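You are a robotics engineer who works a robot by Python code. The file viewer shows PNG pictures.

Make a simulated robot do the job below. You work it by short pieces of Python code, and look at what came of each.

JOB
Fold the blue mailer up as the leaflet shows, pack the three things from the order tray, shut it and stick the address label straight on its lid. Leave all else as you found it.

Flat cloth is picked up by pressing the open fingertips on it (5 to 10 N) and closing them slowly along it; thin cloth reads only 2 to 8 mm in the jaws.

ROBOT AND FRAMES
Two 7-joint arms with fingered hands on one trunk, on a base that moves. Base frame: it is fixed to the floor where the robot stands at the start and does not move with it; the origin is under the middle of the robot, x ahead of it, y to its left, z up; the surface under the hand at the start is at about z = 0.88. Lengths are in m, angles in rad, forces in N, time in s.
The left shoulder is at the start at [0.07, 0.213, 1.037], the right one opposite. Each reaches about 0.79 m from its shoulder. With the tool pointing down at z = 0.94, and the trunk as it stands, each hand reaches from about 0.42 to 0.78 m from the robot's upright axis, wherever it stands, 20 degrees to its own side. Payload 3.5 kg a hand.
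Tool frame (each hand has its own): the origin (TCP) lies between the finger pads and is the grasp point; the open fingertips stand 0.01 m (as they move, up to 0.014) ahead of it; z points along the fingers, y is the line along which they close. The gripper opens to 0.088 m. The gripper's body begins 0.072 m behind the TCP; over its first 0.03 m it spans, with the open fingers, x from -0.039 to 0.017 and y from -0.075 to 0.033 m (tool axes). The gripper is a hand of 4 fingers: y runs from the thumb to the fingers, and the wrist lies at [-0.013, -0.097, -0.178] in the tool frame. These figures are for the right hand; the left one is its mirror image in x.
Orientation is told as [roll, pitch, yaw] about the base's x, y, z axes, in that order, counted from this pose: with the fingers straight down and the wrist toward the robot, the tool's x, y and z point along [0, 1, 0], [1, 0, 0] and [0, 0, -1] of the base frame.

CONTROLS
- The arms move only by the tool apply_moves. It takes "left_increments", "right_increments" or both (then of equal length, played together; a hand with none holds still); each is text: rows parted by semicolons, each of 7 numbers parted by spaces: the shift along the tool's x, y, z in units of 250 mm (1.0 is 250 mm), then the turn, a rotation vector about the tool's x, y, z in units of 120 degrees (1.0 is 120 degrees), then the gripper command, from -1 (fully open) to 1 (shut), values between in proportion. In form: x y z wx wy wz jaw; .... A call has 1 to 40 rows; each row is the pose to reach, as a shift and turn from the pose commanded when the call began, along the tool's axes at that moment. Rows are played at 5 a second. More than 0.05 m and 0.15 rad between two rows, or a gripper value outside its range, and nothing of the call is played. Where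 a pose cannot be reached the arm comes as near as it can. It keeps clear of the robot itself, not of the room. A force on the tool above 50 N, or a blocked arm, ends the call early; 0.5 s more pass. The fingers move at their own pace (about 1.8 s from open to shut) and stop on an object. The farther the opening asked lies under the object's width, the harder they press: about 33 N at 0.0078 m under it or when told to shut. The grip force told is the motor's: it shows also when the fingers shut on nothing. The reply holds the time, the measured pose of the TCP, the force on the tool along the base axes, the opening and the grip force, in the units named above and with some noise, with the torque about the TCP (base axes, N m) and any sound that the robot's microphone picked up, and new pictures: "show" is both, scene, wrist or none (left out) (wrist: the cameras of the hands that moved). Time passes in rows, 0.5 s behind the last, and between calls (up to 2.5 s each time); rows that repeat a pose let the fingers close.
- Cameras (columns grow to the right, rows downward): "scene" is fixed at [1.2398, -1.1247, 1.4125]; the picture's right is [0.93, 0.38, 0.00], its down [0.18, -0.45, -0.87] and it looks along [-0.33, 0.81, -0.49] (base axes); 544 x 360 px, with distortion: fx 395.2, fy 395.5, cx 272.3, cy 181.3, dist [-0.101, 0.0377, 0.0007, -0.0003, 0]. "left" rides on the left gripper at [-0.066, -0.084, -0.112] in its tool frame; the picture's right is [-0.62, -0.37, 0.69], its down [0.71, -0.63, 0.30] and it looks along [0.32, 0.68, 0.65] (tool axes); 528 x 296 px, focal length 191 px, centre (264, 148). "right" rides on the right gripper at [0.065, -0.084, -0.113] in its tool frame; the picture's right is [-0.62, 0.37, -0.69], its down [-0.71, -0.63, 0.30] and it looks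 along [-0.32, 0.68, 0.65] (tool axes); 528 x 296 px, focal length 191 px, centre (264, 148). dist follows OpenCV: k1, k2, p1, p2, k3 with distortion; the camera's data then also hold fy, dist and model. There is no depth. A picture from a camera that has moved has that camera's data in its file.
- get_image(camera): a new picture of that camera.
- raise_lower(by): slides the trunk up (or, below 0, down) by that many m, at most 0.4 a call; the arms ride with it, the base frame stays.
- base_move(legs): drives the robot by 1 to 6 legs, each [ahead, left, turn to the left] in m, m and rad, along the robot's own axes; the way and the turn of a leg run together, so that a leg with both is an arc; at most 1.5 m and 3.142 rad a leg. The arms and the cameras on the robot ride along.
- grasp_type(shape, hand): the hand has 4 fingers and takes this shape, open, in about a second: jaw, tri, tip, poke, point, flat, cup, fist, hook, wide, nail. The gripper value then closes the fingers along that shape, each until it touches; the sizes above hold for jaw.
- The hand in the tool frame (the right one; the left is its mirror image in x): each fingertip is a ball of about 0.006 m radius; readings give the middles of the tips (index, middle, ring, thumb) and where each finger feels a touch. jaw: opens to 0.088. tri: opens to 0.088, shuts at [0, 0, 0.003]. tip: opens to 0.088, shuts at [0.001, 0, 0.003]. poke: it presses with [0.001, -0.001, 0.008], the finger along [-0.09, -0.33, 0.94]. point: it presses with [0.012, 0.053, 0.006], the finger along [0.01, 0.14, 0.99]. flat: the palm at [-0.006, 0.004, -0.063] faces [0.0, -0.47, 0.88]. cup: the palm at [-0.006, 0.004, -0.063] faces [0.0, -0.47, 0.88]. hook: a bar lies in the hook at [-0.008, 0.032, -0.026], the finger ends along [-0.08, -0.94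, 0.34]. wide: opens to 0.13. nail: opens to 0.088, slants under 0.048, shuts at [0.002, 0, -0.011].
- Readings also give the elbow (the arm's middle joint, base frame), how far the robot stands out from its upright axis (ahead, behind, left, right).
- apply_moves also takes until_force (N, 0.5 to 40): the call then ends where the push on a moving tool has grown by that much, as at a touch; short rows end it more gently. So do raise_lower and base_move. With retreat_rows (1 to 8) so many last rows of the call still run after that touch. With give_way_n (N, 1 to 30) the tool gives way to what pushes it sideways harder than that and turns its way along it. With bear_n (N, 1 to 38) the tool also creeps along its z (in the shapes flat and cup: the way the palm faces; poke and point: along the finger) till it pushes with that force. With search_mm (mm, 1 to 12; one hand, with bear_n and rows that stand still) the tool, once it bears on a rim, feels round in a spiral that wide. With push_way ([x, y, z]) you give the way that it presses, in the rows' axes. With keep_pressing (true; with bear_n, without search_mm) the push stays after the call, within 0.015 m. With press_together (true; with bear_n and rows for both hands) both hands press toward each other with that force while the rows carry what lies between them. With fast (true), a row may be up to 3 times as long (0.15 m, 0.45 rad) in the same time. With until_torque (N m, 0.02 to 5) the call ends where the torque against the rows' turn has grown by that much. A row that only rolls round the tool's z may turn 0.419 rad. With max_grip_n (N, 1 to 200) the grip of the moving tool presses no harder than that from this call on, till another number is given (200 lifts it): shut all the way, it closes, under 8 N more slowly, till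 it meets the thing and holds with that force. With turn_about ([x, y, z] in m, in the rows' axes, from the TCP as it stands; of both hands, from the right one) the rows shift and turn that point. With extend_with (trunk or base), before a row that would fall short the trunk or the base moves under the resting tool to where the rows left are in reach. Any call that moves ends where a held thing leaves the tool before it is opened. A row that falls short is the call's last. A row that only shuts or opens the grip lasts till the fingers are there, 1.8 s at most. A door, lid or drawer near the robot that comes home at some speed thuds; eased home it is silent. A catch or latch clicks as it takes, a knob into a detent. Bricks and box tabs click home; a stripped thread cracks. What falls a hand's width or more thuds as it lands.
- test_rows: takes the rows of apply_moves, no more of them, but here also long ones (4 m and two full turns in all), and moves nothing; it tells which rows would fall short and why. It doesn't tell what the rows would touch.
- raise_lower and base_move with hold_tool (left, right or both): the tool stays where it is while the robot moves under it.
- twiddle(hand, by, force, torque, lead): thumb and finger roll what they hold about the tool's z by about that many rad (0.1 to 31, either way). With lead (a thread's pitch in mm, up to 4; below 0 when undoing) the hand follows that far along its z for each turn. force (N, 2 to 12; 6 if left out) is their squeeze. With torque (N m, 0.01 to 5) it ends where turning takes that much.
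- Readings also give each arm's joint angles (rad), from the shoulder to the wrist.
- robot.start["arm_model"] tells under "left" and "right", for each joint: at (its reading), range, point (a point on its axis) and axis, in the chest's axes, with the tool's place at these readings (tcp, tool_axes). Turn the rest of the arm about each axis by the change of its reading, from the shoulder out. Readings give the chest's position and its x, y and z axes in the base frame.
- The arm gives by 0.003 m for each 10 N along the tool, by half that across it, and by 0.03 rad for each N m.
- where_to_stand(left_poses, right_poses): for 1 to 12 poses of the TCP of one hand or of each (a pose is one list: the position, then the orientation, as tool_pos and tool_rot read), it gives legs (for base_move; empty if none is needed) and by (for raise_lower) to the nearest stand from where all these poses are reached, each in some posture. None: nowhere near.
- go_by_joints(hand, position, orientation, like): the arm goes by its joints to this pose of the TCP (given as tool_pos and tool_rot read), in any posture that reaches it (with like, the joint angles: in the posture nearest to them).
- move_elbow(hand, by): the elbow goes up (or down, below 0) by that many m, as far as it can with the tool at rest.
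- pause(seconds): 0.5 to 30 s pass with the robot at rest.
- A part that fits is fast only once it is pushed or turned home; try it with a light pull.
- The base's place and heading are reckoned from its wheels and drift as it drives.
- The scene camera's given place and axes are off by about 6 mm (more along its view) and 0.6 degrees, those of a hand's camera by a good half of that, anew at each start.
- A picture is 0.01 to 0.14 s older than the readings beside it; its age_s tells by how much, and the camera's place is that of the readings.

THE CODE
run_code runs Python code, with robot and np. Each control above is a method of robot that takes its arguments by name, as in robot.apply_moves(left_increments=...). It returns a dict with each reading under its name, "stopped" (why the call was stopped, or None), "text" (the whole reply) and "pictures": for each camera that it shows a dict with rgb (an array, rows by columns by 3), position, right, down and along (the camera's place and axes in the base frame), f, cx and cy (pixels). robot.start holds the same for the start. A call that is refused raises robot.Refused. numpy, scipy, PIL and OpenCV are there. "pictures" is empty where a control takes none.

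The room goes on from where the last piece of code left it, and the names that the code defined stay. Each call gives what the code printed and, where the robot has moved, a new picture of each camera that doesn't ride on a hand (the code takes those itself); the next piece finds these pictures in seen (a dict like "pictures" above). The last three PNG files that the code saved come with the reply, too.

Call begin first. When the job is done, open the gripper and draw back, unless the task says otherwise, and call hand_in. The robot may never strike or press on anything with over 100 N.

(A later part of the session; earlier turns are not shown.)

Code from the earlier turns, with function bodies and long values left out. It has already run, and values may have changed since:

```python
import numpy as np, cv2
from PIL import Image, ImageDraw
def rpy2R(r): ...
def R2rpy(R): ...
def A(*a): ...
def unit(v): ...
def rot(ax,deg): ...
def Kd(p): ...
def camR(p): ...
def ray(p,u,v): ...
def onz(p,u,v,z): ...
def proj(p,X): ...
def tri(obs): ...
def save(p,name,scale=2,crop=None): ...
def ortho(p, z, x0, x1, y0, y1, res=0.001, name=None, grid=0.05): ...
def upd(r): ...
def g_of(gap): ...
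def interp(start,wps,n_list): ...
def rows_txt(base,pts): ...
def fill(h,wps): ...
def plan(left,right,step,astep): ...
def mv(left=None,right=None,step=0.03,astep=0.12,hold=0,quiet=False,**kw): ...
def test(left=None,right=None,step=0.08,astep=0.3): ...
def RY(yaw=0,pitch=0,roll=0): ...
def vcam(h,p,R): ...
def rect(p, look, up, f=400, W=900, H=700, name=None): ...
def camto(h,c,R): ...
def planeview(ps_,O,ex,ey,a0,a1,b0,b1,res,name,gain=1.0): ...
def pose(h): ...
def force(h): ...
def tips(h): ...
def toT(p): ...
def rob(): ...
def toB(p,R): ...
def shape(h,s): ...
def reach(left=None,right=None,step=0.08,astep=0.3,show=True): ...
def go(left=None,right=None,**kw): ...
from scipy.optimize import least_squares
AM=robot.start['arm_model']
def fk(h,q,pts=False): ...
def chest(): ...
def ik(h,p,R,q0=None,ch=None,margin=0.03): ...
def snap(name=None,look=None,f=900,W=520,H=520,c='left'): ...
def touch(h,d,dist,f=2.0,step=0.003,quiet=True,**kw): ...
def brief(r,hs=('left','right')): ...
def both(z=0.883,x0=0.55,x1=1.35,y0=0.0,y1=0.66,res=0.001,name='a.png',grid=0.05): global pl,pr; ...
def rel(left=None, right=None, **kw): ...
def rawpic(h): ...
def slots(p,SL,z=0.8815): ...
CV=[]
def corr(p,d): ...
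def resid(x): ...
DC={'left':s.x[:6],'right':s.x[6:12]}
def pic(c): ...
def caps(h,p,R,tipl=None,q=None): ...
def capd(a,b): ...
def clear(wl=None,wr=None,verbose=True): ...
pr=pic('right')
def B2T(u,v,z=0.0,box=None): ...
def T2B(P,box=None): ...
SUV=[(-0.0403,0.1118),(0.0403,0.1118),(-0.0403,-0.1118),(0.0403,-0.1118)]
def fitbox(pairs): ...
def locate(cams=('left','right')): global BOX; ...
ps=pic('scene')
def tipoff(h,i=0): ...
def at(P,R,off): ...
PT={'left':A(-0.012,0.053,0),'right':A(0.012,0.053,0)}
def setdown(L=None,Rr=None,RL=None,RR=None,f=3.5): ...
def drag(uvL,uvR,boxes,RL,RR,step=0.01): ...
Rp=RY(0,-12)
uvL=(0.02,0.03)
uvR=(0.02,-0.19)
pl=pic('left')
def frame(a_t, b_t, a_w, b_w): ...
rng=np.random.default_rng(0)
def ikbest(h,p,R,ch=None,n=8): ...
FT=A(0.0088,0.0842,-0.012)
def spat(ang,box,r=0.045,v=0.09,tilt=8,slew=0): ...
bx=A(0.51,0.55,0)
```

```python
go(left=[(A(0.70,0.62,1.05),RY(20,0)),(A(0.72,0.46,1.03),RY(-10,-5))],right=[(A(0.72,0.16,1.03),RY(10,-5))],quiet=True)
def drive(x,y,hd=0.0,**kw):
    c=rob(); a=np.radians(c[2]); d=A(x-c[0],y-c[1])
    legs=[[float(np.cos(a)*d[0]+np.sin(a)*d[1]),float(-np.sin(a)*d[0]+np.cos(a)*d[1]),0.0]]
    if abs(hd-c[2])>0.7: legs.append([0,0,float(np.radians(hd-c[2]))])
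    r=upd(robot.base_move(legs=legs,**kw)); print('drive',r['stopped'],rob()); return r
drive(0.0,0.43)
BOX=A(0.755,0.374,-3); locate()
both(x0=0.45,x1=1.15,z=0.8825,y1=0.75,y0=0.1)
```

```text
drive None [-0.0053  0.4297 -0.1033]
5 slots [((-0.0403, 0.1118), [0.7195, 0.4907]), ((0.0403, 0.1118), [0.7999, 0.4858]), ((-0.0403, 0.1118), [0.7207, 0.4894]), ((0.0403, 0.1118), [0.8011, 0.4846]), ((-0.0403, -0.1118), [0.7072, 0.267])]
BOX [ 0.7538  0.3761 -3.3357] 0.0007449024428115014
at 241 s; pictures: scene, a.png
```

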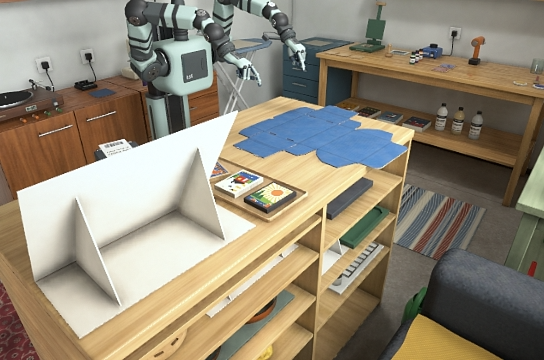

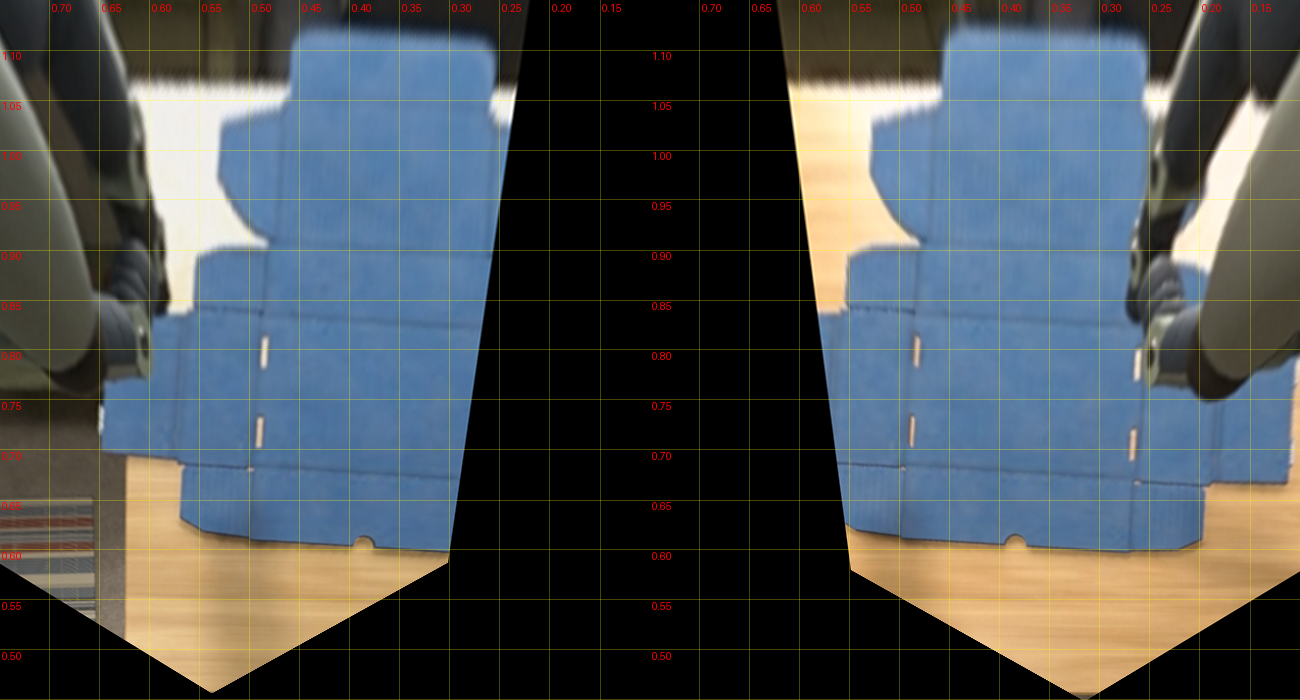

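```python
def drag(uvL,uvR,boxes,RL,RR,step=0.01,f=8):
    wl=[];wr=[]
    l0=pose('left')[0]-B2T(*uvL); r0=pose('right')[0]-B2T(*uvR)
    for b in boxes:
        wl.append((B2T(*uvL,0,b)+l0,RL)); wr.append((B2T(*uvR,0,b)+r0,RR))
    return go(left=wl,right=wr,step=step,bear_n=f,push_way=list(RL.T@A(0,0,-1)))
Rp=RY(0,-15)
uvL=(0.02,0.025); uvR=(0.02,-0.18)
setdown(B2T(*uvL),B2T(*uvR),Rp,Rp)
rel((0,0,0),(0,0,0),hold=6,bear_n=8,push_way=list(Rp.T@A(0,0,-1)))
drag(uvL,uvR,[A(0.57,0.50,0)],Rp,Rp)
BOX=A(0.57,0.50,0)
both(x0=0.35,x1=1.0,z=0.8825,y1=0.85,y0=0.2)
```

```text
t=250.1 stop=None
  left p=[0.7234 0.411  0.8712] rpy=[ -0.1 -16.6  -0.2] F=[-1.9 -0.3  7.9] gap=0.0000 g=0.1
  right p=[0.7104 0.1818 0.872 ] rpy=[  0.3 -15.8  -0.2] F=[-0.3 -0.8  6.9] gap=0.0804 g=0.0
  | left_touch: [[-0.0111, 0.0526, 0.0028], -, -, -]
  | right_touch: [[0.0113, 0.0529, 0.0021], -, -, -]
t=255.2 stop=None
  left p=[0.5397 0.535  0.8734] rpy=[ -0.1 -15.1  -0.3] F=[ 2.3 -1.   7.5] gap=0.0000 g=0.0
  right p=[0.538  0.305  0.8718] rpy=[ -0.2 -15.3  -0.3] F=[ 1.2 -0.9  7.9] gap=0.0000 g=0.2
  | left_touch: [[-0.012, 0.0522, 0.0032], -, -, -]
  | right_touch: [[0.0117, 0.0507, 0.0033], -, -, -]
at 255 s; pictures: scene, a.png
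```

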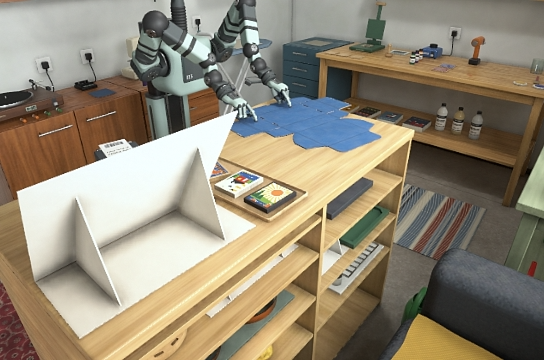

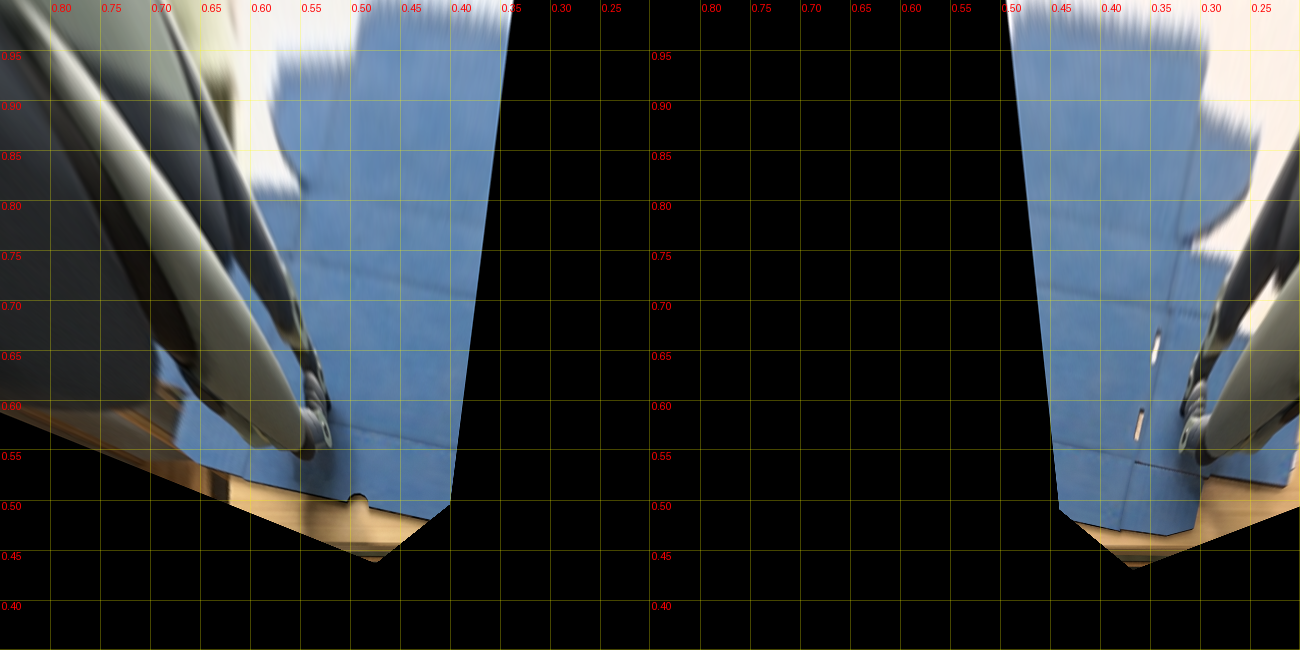

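```python
rel((0,0,0.06),(0,0,0.06),quiet=True)
go(left=[(A(0.58,0.62,1.03),RY(-10,0))],right=[(A(0.58,0.30,1.03),RY(10,0))],quiet=True,hold=2)
BOX=A(0.638,0.461,-12.3); locate()
both(x0=0.4,x1=1.05,z=0.8825,y1=0.80,y0=0.15)
print(B2T(0.085,0.195),B2T(0.085,-0.195))
```

```text
1 slots [((-0.0403, -0.1118), [0.5759, 0.3608])]
[0.7626 0.6334 0.881 ] [0.6795 0.2524 0.881 ]
at 259 s; pictures: scene, a.png
```

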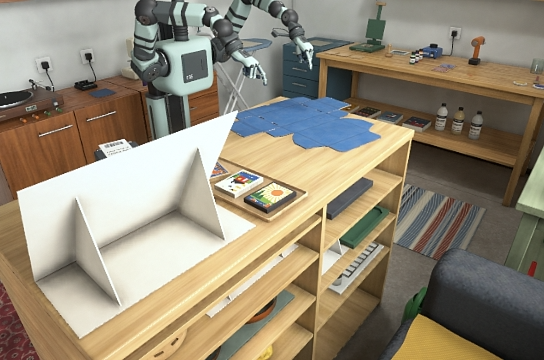

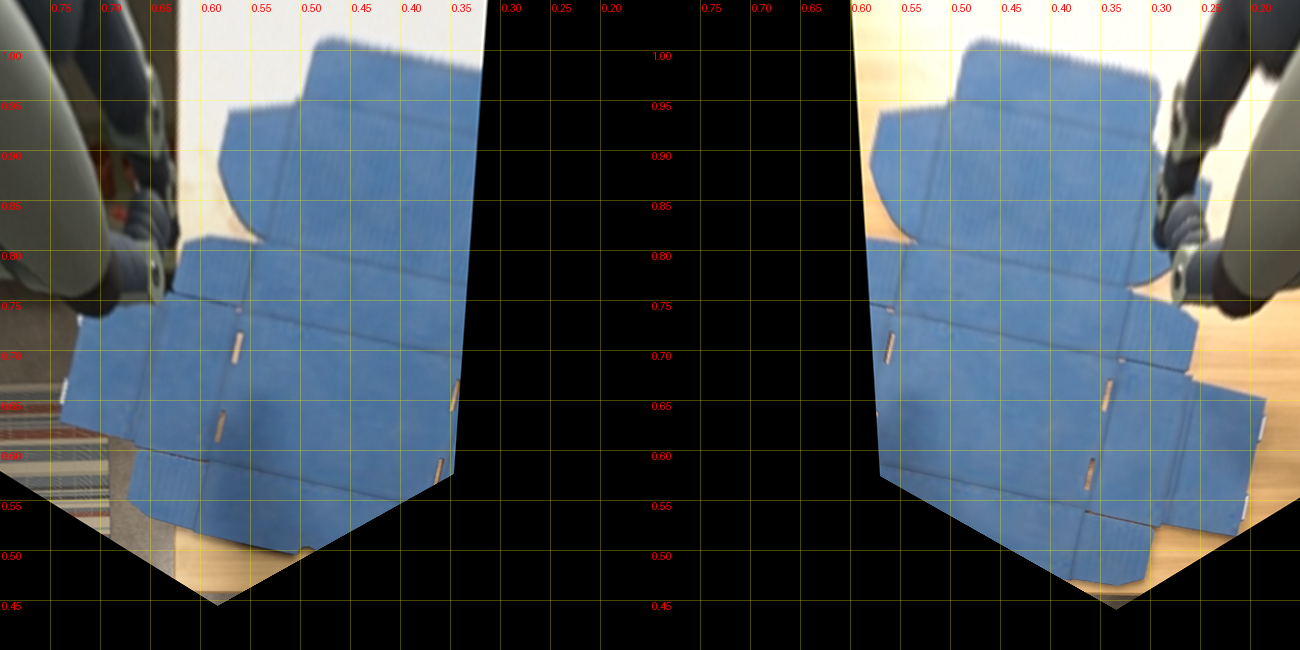

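```python
def orthoB(p,z,u0,u1,v0,v1,res,box=None):
    us=np.arange(u1,u0,-res); vs=np.arange(v1,v0,-res); U,V=np.meshgrid(us,vs,indexing='ij')
    o=B2T(0,0,z,box); eu=B2T(1,0,z,box)-o; ev=B2T(0,1,z,box)-o
    uv=proj(p,(o+U[...,None]*eu+V[...,None]*ev).reshape(-1,3)).astype(np.float32)
    return cv2.remap(p['rgb'],uv[:,0].reshape(U.shape),uv[:,1].reshape(U.shape),cv2.INTER_CUBIC)
def slots(p,_=None):
    out=[]
    for i,(u,v) in enumerate(SUV):
        res=0.0004; im=orthoB(p,0.0005,u-0.035,u+0.035,v-0.02,v+0.02,res).astype(float)
        ok=im.sum(2)>5
        if ok.mean()<0.7: continue
        s=im[...,0]-im[...,2]; bg=np.median(s[ok]); w=np.clip(s-bg,0,None)*cv2.erode(ok.astype(np.uint8),np.ones((9,9)))
        if bg>-25 or w.max()<30: continue
        m=(w>0.4*w.max()).astype(np.uint8); nl,lab,st,ce=cv2.connectedComponentsWithStats(m)
        k=1+np.argmax(st[1:,4]); hh,ww=st[k,3]*res,st[k,2]*res
        if not(0.028<hh<0.036 and ww<0.011): continue
        rr,cc=np.nonzero(lab==k); X=B2T(u+0.035-rr.mean()*res,v+0.02-cc.mean()*res,0.0005)
        out.append((i,proj(p,X)[0],X))
    return out
locate()
Rp=RY(0,-6)
PL=B2T(0.094,0.203); PR=B2T(0.092,-0.202)
go(left=[at(PL+A(0,0,0.05),Rp,PT['left']),at(PL+A(0,0,0.002),Rp,PT['left'])],right=[at(PR+A(0,0,0.05),Rp,PT['right']),at(PR+A(0,0,0.014),Rp,PT['right'])],quiet=True,step=0.02)
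touch('right',A(0,0,-1),0.02,3.5,0.002,quiet=False); print(tips('left')[0],tips('right')[0])
both(x0=0.55,x1=0.9,z=0.8825,y1=0.75,y0=0.15)
```

```text
5 slots [((-0.0403, 0.1118), [0.6241, 0.5804]), ((0.0403, 0.1118), [0.7037, 0.5631]), ((0.0403, 0.1118), [0.703, 0.5617]), ((-0.0403, -0.1118), [0.576, 0.3608]), ((0.0403, -0.1118), [0.6557, 0.3435])]
BOX [  0.6399   0.4618 -12.364 ] 0.0007839555078247296
t=264.4 stop=stopped in row 9 (right hand): FORCE; 
  right p=[0.6346 0.2342 0.8787] rpy=[ 0.1 -6.2  0.1] F=[-0.3 -0.3  2.1] gap=0.0001 g=0.1
  | right_touch: [[0.0111, 0.0524, 0.0033], -, -, -]
[0.7761 0.6436 0.8816] [0.6879 0.2446 0.885 ]
at 264 s; pictures: scene, a.png
```

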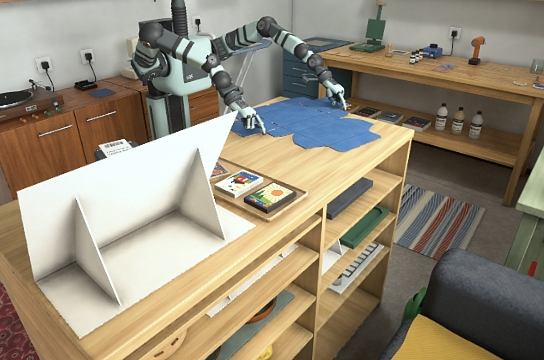

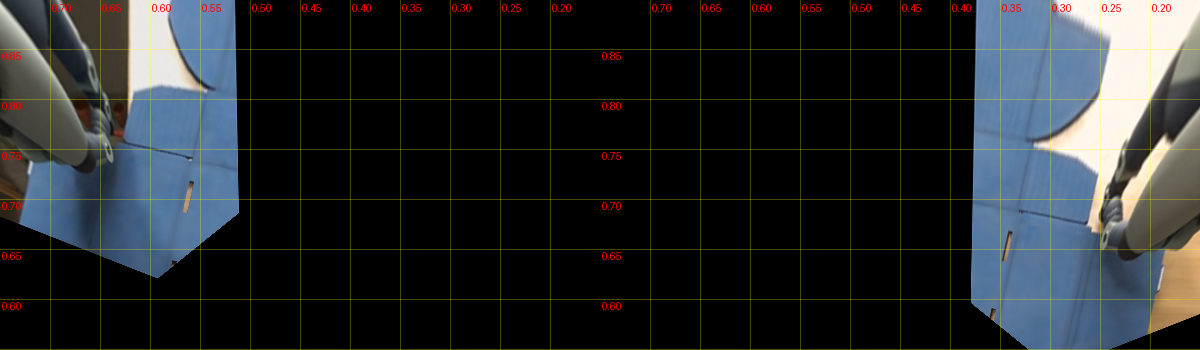

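```python
zR=pose('right')[0][2]-0.002; zL=pose('left')[0][2]-0.003
def hookto(boxes):
    wl=[];wr=[]
    for b in boxes:
        pl_,_=at(B2T(0.082,0.198,0,b),Rp,PT['left']); pl_[2]=zL; wl.append((pl_,Rp))
        pr_,_=at(B2T(0.081,-0.191,0,b),Rp,PT['right']); pr_[2]=zR; wr.append((pr_,Rp))
    return go(left=wl,right=wr,step=0.006)
hookto([BOX,A(0.575,0.51,-3)])
BOX=A(0.575,0.51,-3); locate()
both(x0=0.4,x1=0.8,z=0.8825,y1=0.85,y0=0.2)
```

```text
t=269.5 stop=None
  left p=[0.6149 0.7164 0.8718] rpy=[ 0.2 -6.1  0.1] F=[-0.8  0.1 -0.3] gap=0.0803 g=0.1
  right p=[0.5948 0.3007 0.8778] rpy=[-0.  -6.6 -0.4] F=[ 0.5 -1.4  5. ] gap=0.0806 g=0.0
  | right_touch: [[0.0126, 0.0521, 0.0035], -, -, -]
2 slots [((0.0403, 0.1118), [0.6235, 0.621]), ((0.0403, -0.1118), [0.6103, 0.3976])]
BOX [ 0.5766  0.5117 -3.3862] 5.862438142700821e-05
at 270 s; pictures: scene, a.png
```

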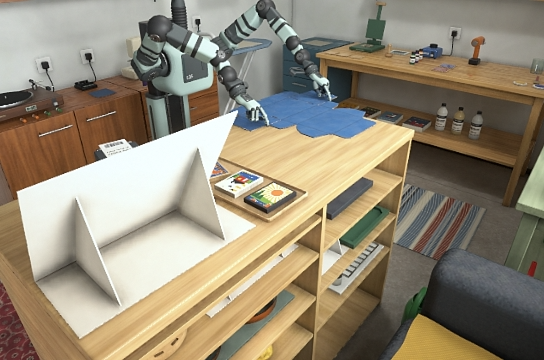

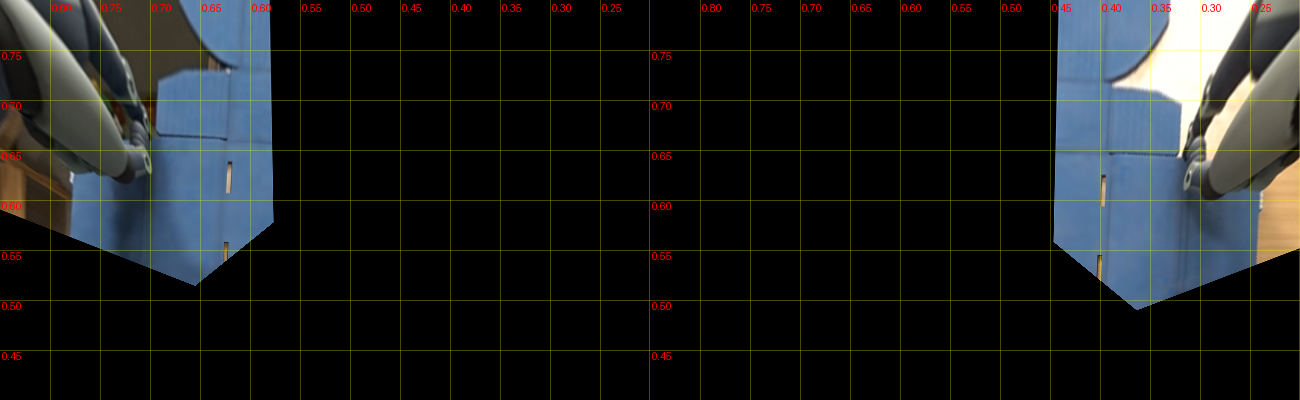

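```python
hookto([A(0.572,0.553,0)])
BOX=A(0.573,0.555,0); locate()
b0=A(0.9177,0.3119,-1.35); res=0.0005
ims=[]
for p,o in CV:
    q=corr(p,DC[p['h']]); im=orthoB(q,0.002,-0.17,0.38,-0.29,0.29,res,b0).astype(float)
    # mask out the hand half of the picture
    m=np.ones((296,528,3),np.uint8)*255
    if p['h']=='left': m[95:,:292]=0
    else: m[95:,236:]=0
    q2=dict(q); q2['rgb']=m; ok=orthoB(q2,0.002,-0.17,0.38,-0.29,0.29,res,b0)[...,0]>250
    im[~ok]=np.nan; ims.append(im)
import warnings; warnings.simplefilter('ignore')
med=np.nan_to_num(np.nanmedian(np.array(ims),0)).astype(np.uint8)
I=Image.fromarray(med); d=ImageDraw.Draw(I,'RGBA')
for u in np.arange(-0.15,0.38,0.05): r_=(0.38-u)/res; d.line([(0,r_),(25,r_)],fill=(255,0,0)); d.text((27,r_-5),'%.2f'%u,fill=(255,0,0))
for v in np.arange(-0.25,0.29,0.05): c_=(0.29-v)/res; d.line([(c_,0),(c_,25)],fill=(255,0,0)); d.text((c_-10,27),'%.2f'%v,fill=(255,0,0))
I.save('a.png')
g=med.astype(float).sum(2)
def minima(prof,ax):
    from scipy.ndimage import gaussian_filter1d as gf
    d=gf(prof,1)-gf(prof,8); return [round(float(ax[i]),4) for i in range(3,len(d)-3) if d[i]==d[i-3:i+4].min() and d[i]<-4]
us=np.arange(0.38,-0.17,-res); vs=np.arange(0.29,-0.29,-res)
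print('u',minima(g[:,np.abs(np.abs(vs)-0.06)<0.03].mean(1),us))
for u in(-0.115,0,0.115,0.22): print('v at',u,minima(g[np.abs(us-u)<0.015].mean(0),vs))
```

```text
t=271.8 stop=None
  left p=[0.5998 0.7628 0.8732] rpy=[-0.2 -6.   0.1] F=[ 0.1 -0.6  0. ] gap=0.0803 g=0.1
  right p=[0.5984 0.3485 0.8773] rpy=[-0.1 -6.4 -0.3] F=[-0.1 -3.3  5.6] gap=0.0000 g=0.0
  | right_touch: [[0.0133, 0.0534, 0.0027], -, -, -]
2 slots [((0.0403, 0.1118), [0.611, 0.6638]), ((0.0403, -0.1118), [0.6093, 0.4415])]
BOX [ 0.5698  0.553  -0.4418] 0.0006634707058630895
u [0.3595, 0.3555, 0.149, 0.077, -0.075, -0.15]
v at -0.115 [0.185, 0.1745, 0.159, 0.1365, 0.129, 0.1145, -0.114, -0.1295, -0.1445, -0.168, -0.1765, -0.185]
v at 0 [0.2485, 0.239, 0.1975, 0.1175, -0.1185, -0.1915, -0.1985, -0.2615]
v at 0.115 [0.281, 0.1815, 0.1155, -0.093, -0.113, -0.1245, -0.131, -0.1475, -0.1785, -0.2635]
v at 0.22 [0.173, 0.1055, 0.096, 0.0055, -0.023, -0.0795, -0.1055, -0.1445, -0.1725]
at 272 s; pictures: scene, a.png
```

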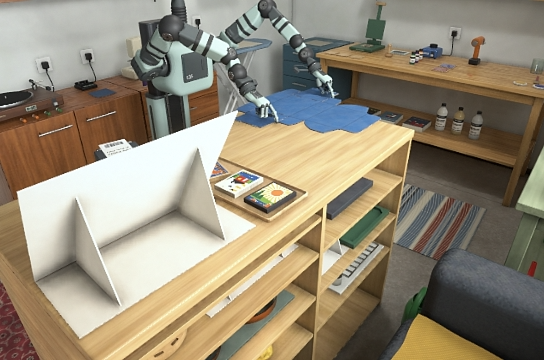

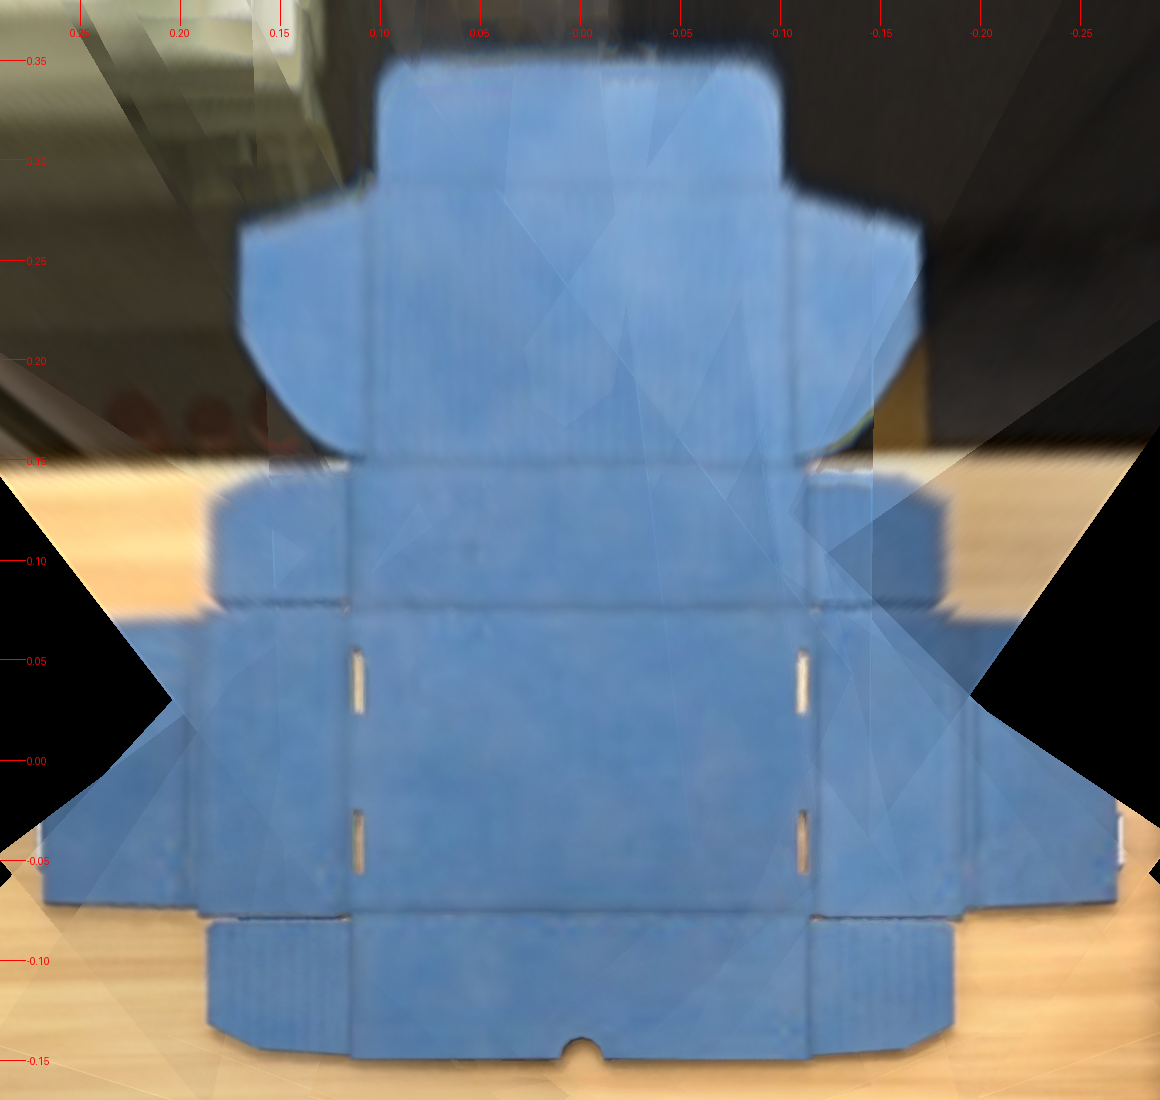

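```python
src6='''
def mir(P): return [(u,-v) for u,v in P]
eF=[(-0.080,0.1143),(-0.080,0.186),(-0.131,0.186),(-0.144,0.163),(-0.147,0.1143)]
eB=[(0.081,0.1143),(0.081,0.186),(0.131,0.186),(0.144,0.163),(0.147,0.1143)]
sw=[(-0.077,0.118),(-0.077,0.191),(0.077,0.191),(0.077,0.118)]
rg_=[(-0.073,0.191),(-0.073,0.198),(0.073,0.198),(0.073,0.191)]
inn=[(-0.073,0.198),(-0.071,0.268),(0.071,0.268),(0.073,0.198)]
wg=[(0.151,0.106),(0.155,0.124),(0.166,0.139),(0.187,0.156),(0.217,0.172),(0.274,0.172),(0.292,0.106)]
PAN={'floor':(None,None,None,[(-0.075,-0.118),(-0.075,0.118),(0.077,0.118),(0.077,-0.118)]),
 'F':('floor',(-0.075,0),(0,1),[(-0.075,-0.1143),(-0.075,0.1143),(-0.149,0.1143),(-0.149,0.011),(-0.141,0.007),(-0.139,0),(-0.141,-0.007),(-0.149,-0.011),(-0.149,-0.1143)]),
 'B':('floor',(0.077,0),(0,-1),[(0.077,-0.1143),(0.077,0.1143),(0.149,0.1143),(0.149,-0.1143)]),
 'eFL':('F',(0,0.1143),(1,0),eF),'eFR':('F',(0,-0.1143),(-1,0),mir(eF)),
 'eBL':('B',(0,0.1143),(1,0),eB),'eBR':('B',(0,-0.1143),(-1,0),mir(eB)),
 'sL':('floor',(0,0.118),(1,0),sw),'sR':('floor',(0,-0.118),(-1,0),mir(sw)),
 'rL':('sL',(0,0.191),(1,0),rg_),'rR':('sR',(0,-0.191),(-1,0),mir(rg_)),
 'iL':('rL',(0,0.198),(1,0),inn),'iR':('rR',(0,-0.198),(-1,0),mir(inn)),
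 'lid':('B',(0.149,0),(0,-1),[(0.149,-0.106),(0.149,0.106),(0.296,0.106),(0.296,-0.106)]),
 'wL':('lid',(0,0.106),(1,0),wg),'wR':('lid',(0,-0.106),(-1,0),mir(wg)),
 'tk':('lid',(0.296,0),(0,-1),[(0.296,-0.102),(0.296,0.102),(0.345,0.102),(0.358,0.096),(0.363,0.083),(0.363,-0.083),(0.358,-0.096),(0.345,-0.102)])}
ANG={k:0.0 for k in PAN}
def pT(k,ang):
    par,o,ax,_=PAN[k]
    if par is None: return np.eye(3),np.zeros(3)
    Rp_,tp=pT(par,ang); Rj=rot((*ax,0),ang[k]); o=A(*o,0)
    return Rp_@Rj,Rp_@(o-Rj@o)+tp
def PP(k,u,v,off=0.0,ang=None,box=None,**over):
    # world point of flat coords (u,v) on panel k, off = toward the inner (blue top) face
    a=dict(ANG if ang is None else ang); a.update(over); R,t=pT(k,a); x=R@A(u,v,off)+t
    return B2T(x[0],x[1],x[2]+0.001,box)
def poly(k,ang=None,box=None):
    a=ANG if ang is None else ang; R,t=pT(k,a); X=np.array([R@A(u,v,0)+t for u,v in PAN[k][3]])
    return np.array([B2T(x[0],x[1],x[2]+0.001,box) for x in X])
def overlay(p,name=None,scale=2,ang=None,box=None,keys=None,col=(255,60,0,200)):
    I=Image.fromarray(p['rgb']); I=I.resize((int(I.width*scale),int(I.height*scale)),Image.LANCZOS); d=ImageDraw.Draw(I,'RGBA')
    for k in (keys or PAN):
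        P=poly(k,ang,box)
        for i in range(len(P)):
            s=np.linspace(0,1,9)[:,None]; uv=proj(p,P[i]+s*(P[(i+1)%len(P)]-P[i]))
            for j in range(8):
                if uv[j:j+2].min()>-3000 and np.abs(uv[j]-uv[j+1]).max()<400: d.line([tuple((uv[j]+0.5)*scale),tuple((uv[j+1]+0.5)*scale)],fill=col)
    if name: I.save(name)
    return I
def look(ov=True,scale=2,cams=('left','right')):
    global pl,pr,ps
    for c in cams:
        p=pic(c)
        if c=='left': pl=p
        elif c=='right': pr=p
        else: ps=p
        if c=='scene':
            uv=proj(p,B2T(0,0,0.06))[0]; x0,y0=int(max(0,uv[0]-100)),int(max(0,uv[1]-75))
            I=overlay(p,None,5) if ov else Image.fromarray(p['rgb']).resize((544*5,360*5),Image.LANCZOS)
            I.crop((x0*5,y0*5,(x0+200)*5,(y0+135)*5)).save('scene_z.png')
        elif ov: overlay(p,c+'.png',scale)
        else: save(p,c+'.png',scale)
'''
open('/workdir/h6.py','w').write(src6); exec(src6)
rel((0.005,0.005,0.06),(0.005,-0.005,0.06),quiet=True)
shape('left','nail'); shape('right','poke')
PK={'left':A(-0.002,0,0.002),'right':A(0.002,0,0.002)}
Rh=RY(55,-10); Rn=RY(0,-22); TN={'left':A(0,-0.029,-0.0113),'right':A(0,-0.029,-0.0113)}
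wr=at(B2T(-0.005,-0.075,0.016),Rh,PK['right'])
def fw_pt(a,r=0.063,v=0.035,d=0.008): return PP('F',-0.075-r,v,-d,F=a)
for a in(0,45,90,120):
    wl=at(fw_pt(a),Rn,TN['left']); print(a,wl[0]); clear(wl,wr)
```

```text
0 [0.4632 0.589  0.8744]
left ik err 0.0000 q [ 2.65 -0.08  0.33  2.48  0.47  0.8   0.45] lowest 0.008 th1
right ik err 0.0000 q [ 2.2   0.22  0.77  1.57  0.15 -0.19 -0.9 ] lowest 0.043 th1
hand-hand [(np.float64(0.097), 'cam', 'cam'), (np.float64(0.1), 'f0a', 'f0a'), (np.float64(0.101), 'f0b', 'f0a')]
45 [0.476  0.5889 0.9213]
left ik err 0.0000 q [2.81 0.03 0.34 2.44 0.42 0.61 0.29] lowest 0.055 th1
right ik err 0.0000 q [ 2.2   0.22  0.77  1.57  0.15 -0.19 -0.9 ] lowest 0.043 th1
hand-hand [(np.float64(0.08), 'cam', 'cam'), (np.float64(0.088), 'f0b', 'f0a'), (np.float64(0.089), 'f0b', 'f0b')]
90 [0.5182 0.5886 0.9454]
left ik err 0.0000 q [2.78 0.11 0.35 2.27 0.41 0.47 0.15] lowest 0.079 th1
right ik err 0.0000 q [ 2.2   0.22  0.77  1.57  0.15 -0.19 -0.9 ] lowest 0.043 th1
hand-hand [(np.float64(0.055), 'cam', 'cam'), (np.float64(0.077), 'f0b', 'f0a'), (np.float64(0.077), 'f0a', 'palm1')]
120 [0.5508 0.5884 0.9409]
left ik err 0.0000 q [2.69 0.13 0.35 2.14 0.4  0.44 0.08] lowest 0.075 th1
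right ik err 0.0000 q [ 2.2   0.22  0.77  1.57  0.15 -0.19 -0.9 ] lowest 0.043 th1
hand-hand [(np.float64(0.042), 'cam', 'cam'), (np.float64(0.071), 'cam', 'brk'), (np.float64(0.072), 'brk', 'cam')]
at 276 s; pictures: scene
```

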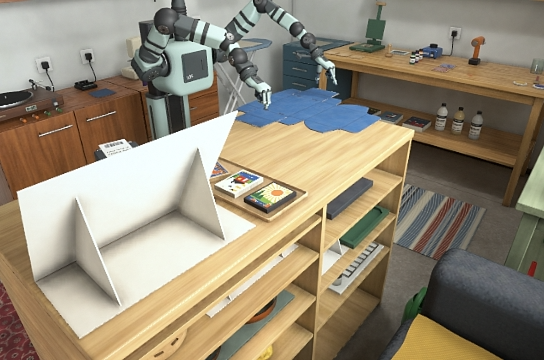

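```python
go(left=[(A(0.56,0.70,1.0),RY(-15,0),0.0)],right=[(A(0.56,0.40,1.0),RY(15,0))],quiet=True)
drive(-0.05,0.47)
locate()
def hold(h,P,R,f=8,up=0.06):
    go(**{h:[at(P+A(0,0,up),R,PK[h]),at(P+A(0,0,0.016),R,PK[h])]},quiet=True)
    touch(h,A(0,0,-1),0.02,3.5,0.002)
    return rel(**{h:(0,0,0)},hold=7,bear_n=f,push_way=list(R.T@A(0,0,-1)),keep_pressing=True)
Rh=RY(65,-10)
hold('right',B2T(0.012,-0.07),Rh)
P0=fw_pt(0)
go(left=[at(P0+A(-0.028,0,0.06),Rn,TN['left']),at(P0+A(-0.028,0,-0.001),Rn,TN['left'])],step=0.015,hold=2); print(tips('left'))
look()
```

```text
drive None [-0.0511  0.4749  0.0686]
6 slots [((-0.0403, 0.1118), [0.5278, 0.6676]), ((0.0403, 0.1118), [0.608, 0.6669]), ((-0.0403, 0.1118), [0.5301, 0.6679]), ((0.0403, 0.1118), [0.6106, 0.6675]), ((-0.0403, -0.1118), [0.5277, 0.4436]), ((0.0403, -0.1118), [0.6093, 0.4431])]
BOX [ 0.5688  0.5555 -0.1896] 0.001450761117944066
t=287.7 stop=None
  right p=[0.5813 0.4849 0.8918] rpy=[ -0.5 -10.4  65. ] F=[0.4 1.1 8.4] gap=0.0000 g=0.1
  | right_touch: [[0.004, 0.0031, 0.0091], -, -, -]
t=292.8 stop=None
  left p=[0.4339 0.5901 0.8736] rpy=[ -0.1 -21.9   0.1] F=[0.  0.6 0. ] gap=0.0441 g=0.1
  | right_touch: [[0.0046, -0.0045, 0.0076], -, -, -]
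[[0.456  0.5903 0.8942]
 [0.4157 0.5976 0.9095]
 [0.4111 0.6114 0.9142]
 [0.4024 0.5902 0.8731]]
at 293 s; pictures: scene, left.png, right.png
```

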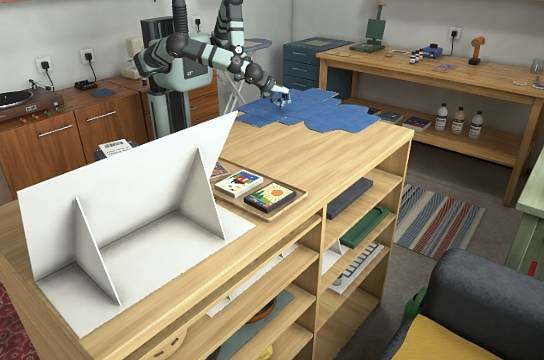

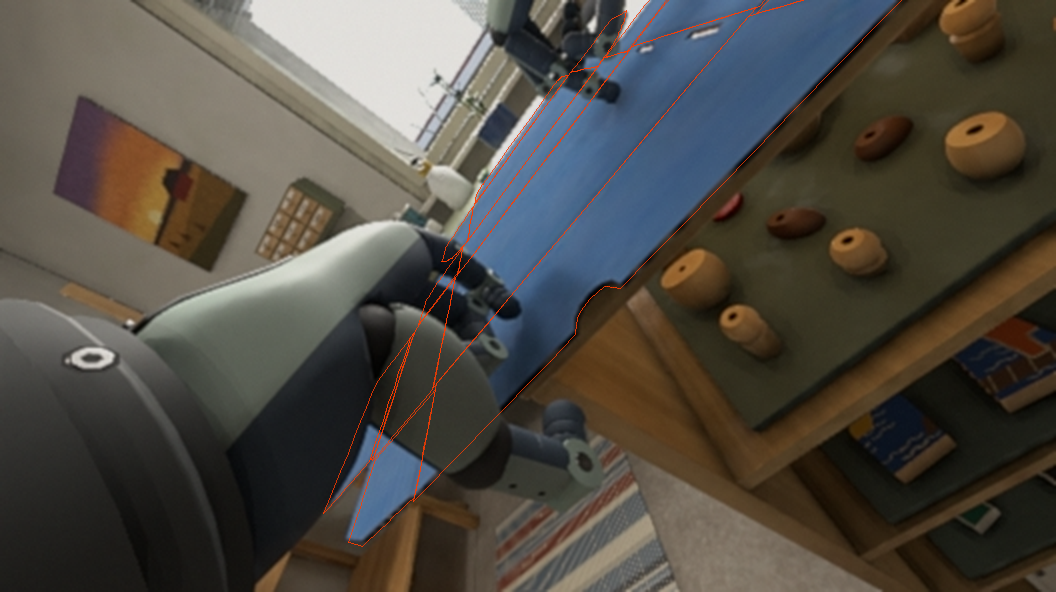

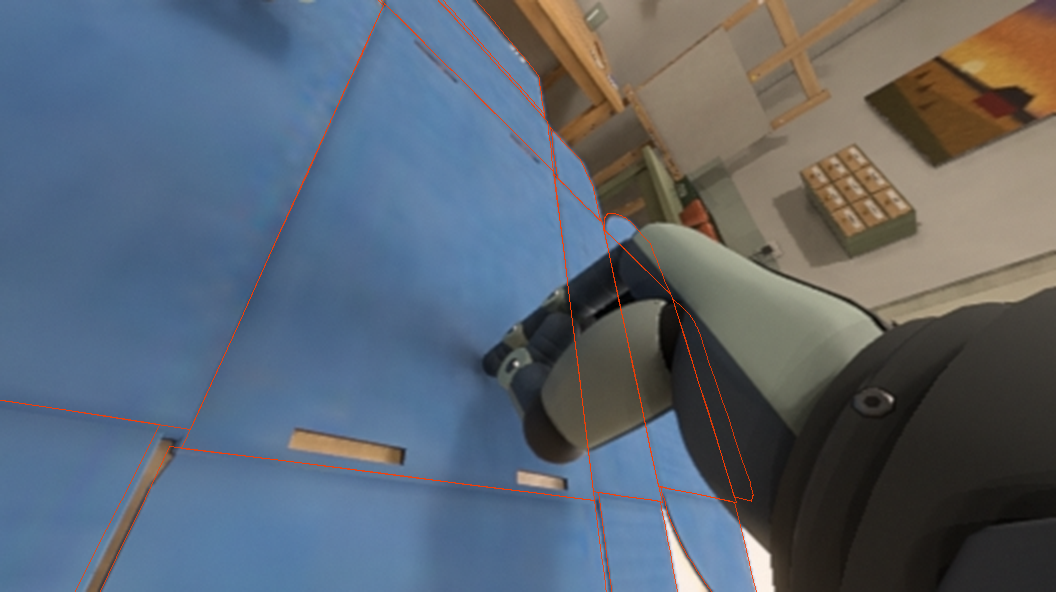

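```python
mv(left=[at(P0+A(0,0,-0.001),Rn,TN['left'])],step=0.006,hold=1)
for seg in([10,20,30],[40,50,60],[70,80,90]):
    mv(left=[at(fw_pt(a,0.063-0.004*a/90),Rn,TN['left']) for a in seg],step=0.006,hold=4)
ANG['F']=90; look()
```

```text
t=294.2 stop=None
  left p=[0.4622 0.5915 0.871 ] rpy=[ -0.1 -21.9   0.1] F=[ 0.2  0.1 -0.6] gap=0.0441 g=0.1
  | right_touch: [[0.0052, -0.0047, 0.0067], -, -, -]
t=296.7 stop=None
  left p=[0.4691 0.5922 0.9065] rpy=[  0.1 -22.2  -0. ] F=[-2.1  2.8 -2.8] gap=0.0442 g=0.0
  | left_touch: [-, -, -, [0.0006, -0.0247, -0.015]]
  | right_touch: [[0.005, -0.0037, 0.0073], -, -, -]
t=299.2 stop=None
  left p=[0.4857 0.5908 0.9316] rpy=[  0.1 -22.3  -0.2] F=[-4.9  3.1 -3.5] gap=0.0442 g=0.0
  | left_touch: [-, -, -, [-0.0018, -0.0244, -0.0141]]
  | right_touch: [[0.0052, -0.0034, 0.0069], -, -, -]
t=301.9 stop=None
  left p=[0.5183 0.5894 0.9402] rpy=[ -0.2 -22.   -0.1] F=[-2.3  3.3 -3. ] gap=0.0438 g=0.0
  | left_touch: [-, -, -, [-0.0025, -0.0242, -0.0124]]
  | right_touch: [[0.0039, 0.0051, 0.0086], -, -, -]
at 302 s; pictures: scene, left.png, right.png
```

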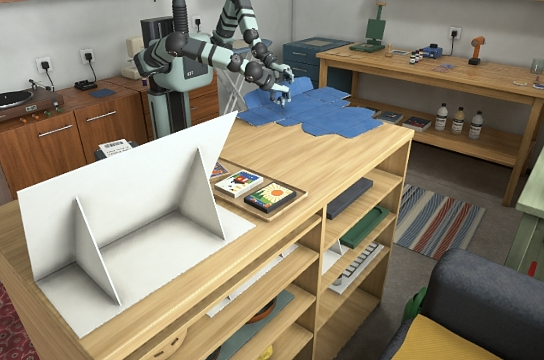

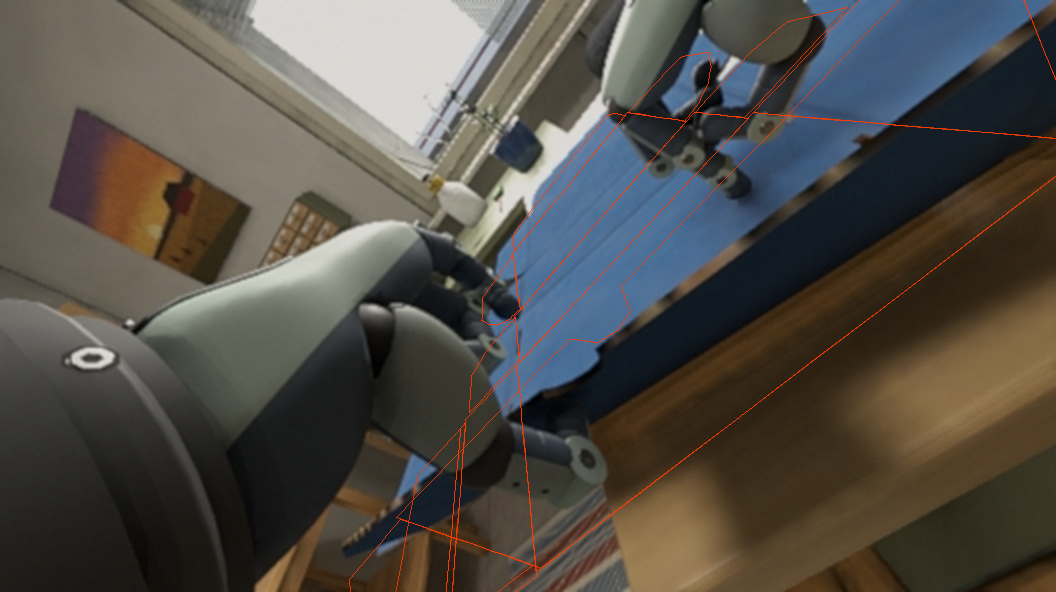

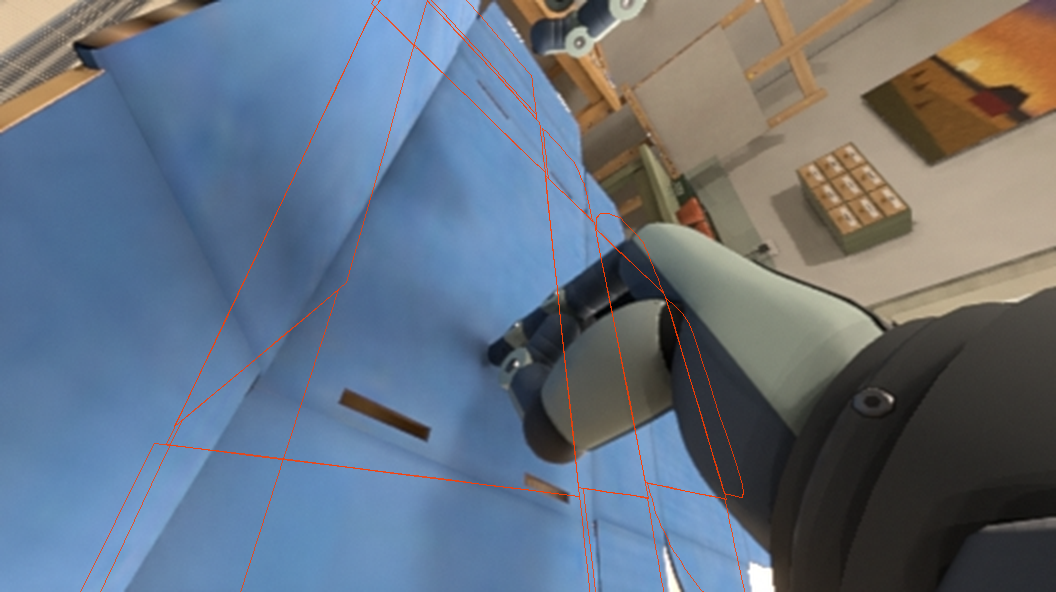

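```python
mv(left=[at(fw_pt(a,0.06),Rn,TN['left']) for a in (80,70,60,50,40,30)],step=0.006,hold=3)
save(pic('right'),'a.png')
p,R=pose('left')
go(left=[(p+A(-0.03,0,0.0),R),(p+A(-0.03,0,0.08),R),(A(0.50,0.66,1.04),RY(-10,0))],step=0.02,hold=2)
ANG['F']=30; locate(); look(cams=('left','right'))
```

```text
t=305.0 stop=None
  left p=[0.4691 0.5892 0.9074] rpy=[  0.2 -21.6   0.3] F=[ 0.3  0.3 -0.3] gap=0.0439 g=0.0
  | right_touch: [[0.0042, 0.0032, 0.0091], -, -, -]
t=308.1 stop=None
  left p=[0.5005 0.6622 1.0382] rpy=[ -0.2  -0.2 -10.2] F=[0.4 0.7 0.4] gap=0.0439 g=0.0
  | right_touch: [[0.0043, 0.0031, 0.0091], -, -, -]
1 slots [((-0.0403, -0.1118), [0.5401, 0.4578])]
at 308 s; pictures: scene, a.png, left.png, right.png
```

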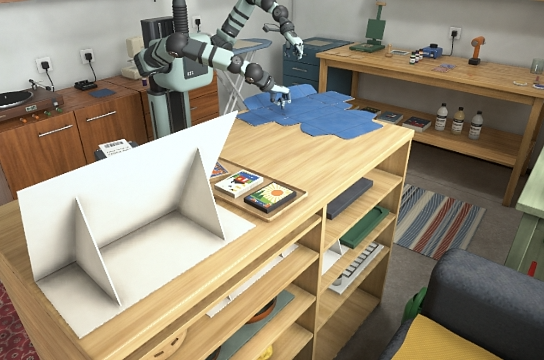

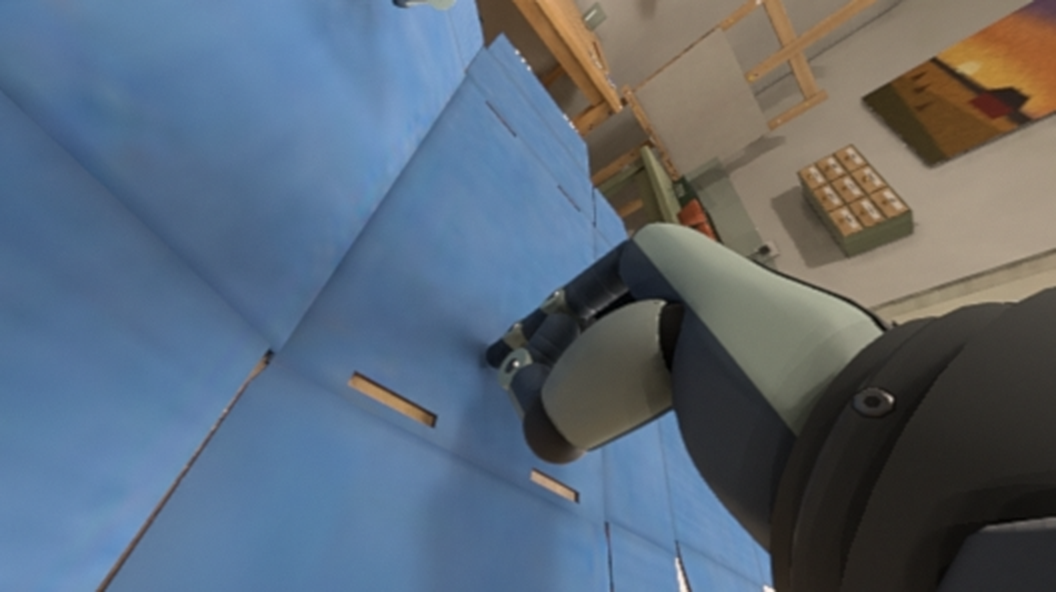

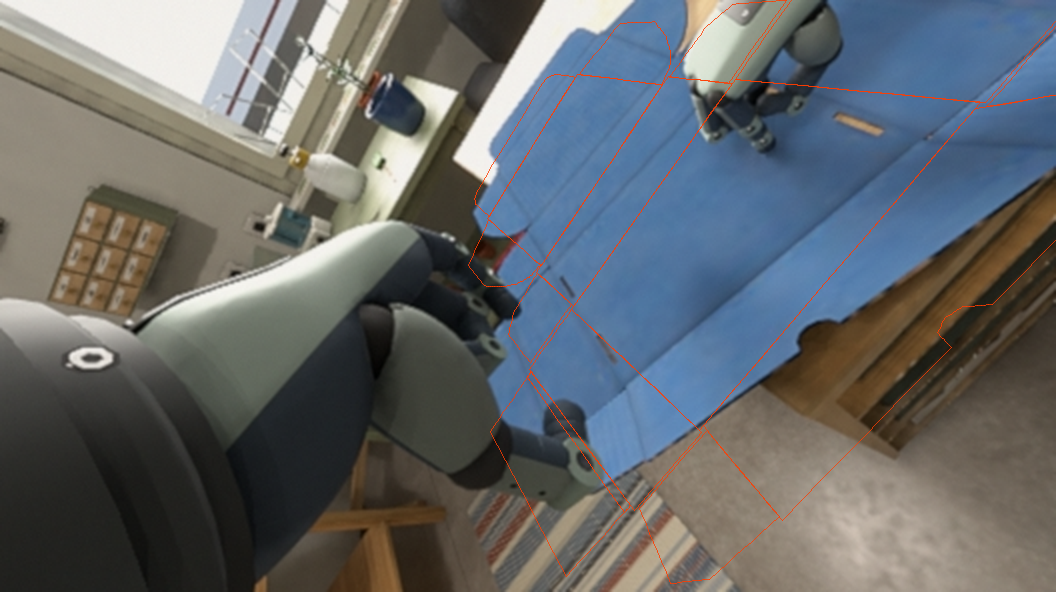

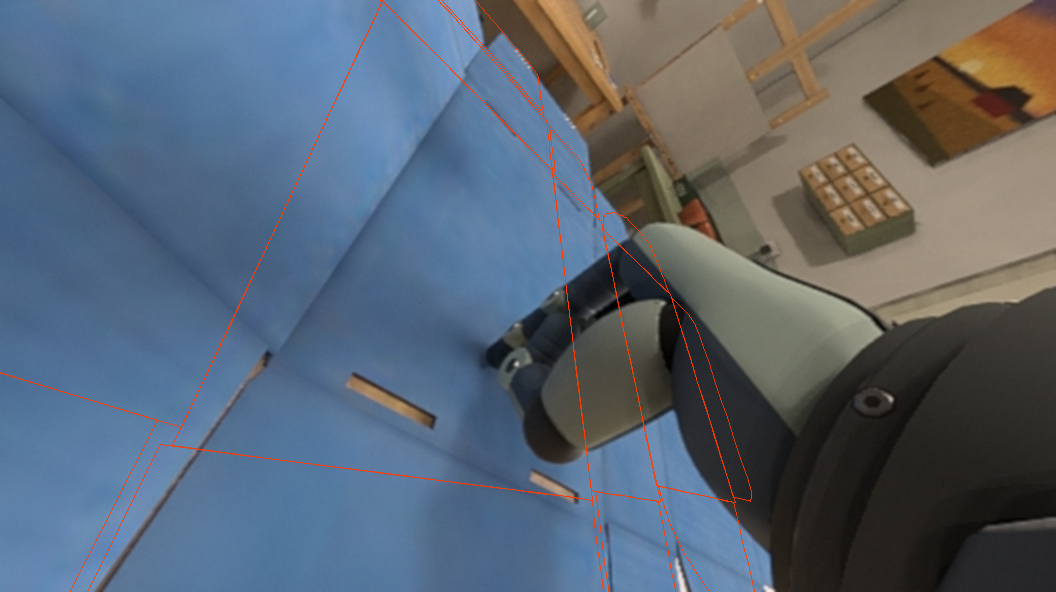

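```python
def fit(obs,keys=(),box=True,sc=2,apply=True):
    global BOX
    x0=np.r_[BOX if box else [],[ANG[k] for k in keys]]
    def un(x):
        b=x[:3] if box else BOX; a=dict(ANG); a.update(zip(keys,x[3 if box else 0:])); return b,a
    def f(x):
        b,a=un(x); return np.concatenate([proj(p,PP(k,u,v,0,a,b))[0]-(A(c,r)/sc-0.5) for p,k,u,v,c,r in obs])
    s=least_squares(f,x0,x_scale=np.r_[[0.001,0.001,0.5] if box else [],[1.0]*len(keys)],loss='soft_l1')
    b,a=un(s.x); print('box',b,{k:round(a[k],1) for k in keys},'res',s.fun.round(1))
    if apply: BOX=np.array(b); ANG.update(a)
fit([(pl,'floor',-0.0403,-0.1118,860,124),(pl,'floor',0.0403,0.1118,567,286),(pl,'floor',-0.0403,0.1118,606,346),(pl,'F',-0.149,0.011,797,355),(pl,'F',-0.149,-0.011,838,320),(pl,'F',-0.149,0.1143,645,462),(pr,'floor',-0.0403,-0.1118,392,401),(pr,'floor',0.0403,-0.1118,554,486)],['F'])
overlay(pl,'a.png');
```

```text
box [  0.6037   0.5584 -13.0577] {'F': np.float64(30.5)} res [-0.7 -0.2  0.5 -0.2  0.4  0.7  0.3 -1.9 -0.2  1.5  0.6 -1.7 -0.  -1.2 -0.1  0.4]
at 308 s; pictures: a.png
```

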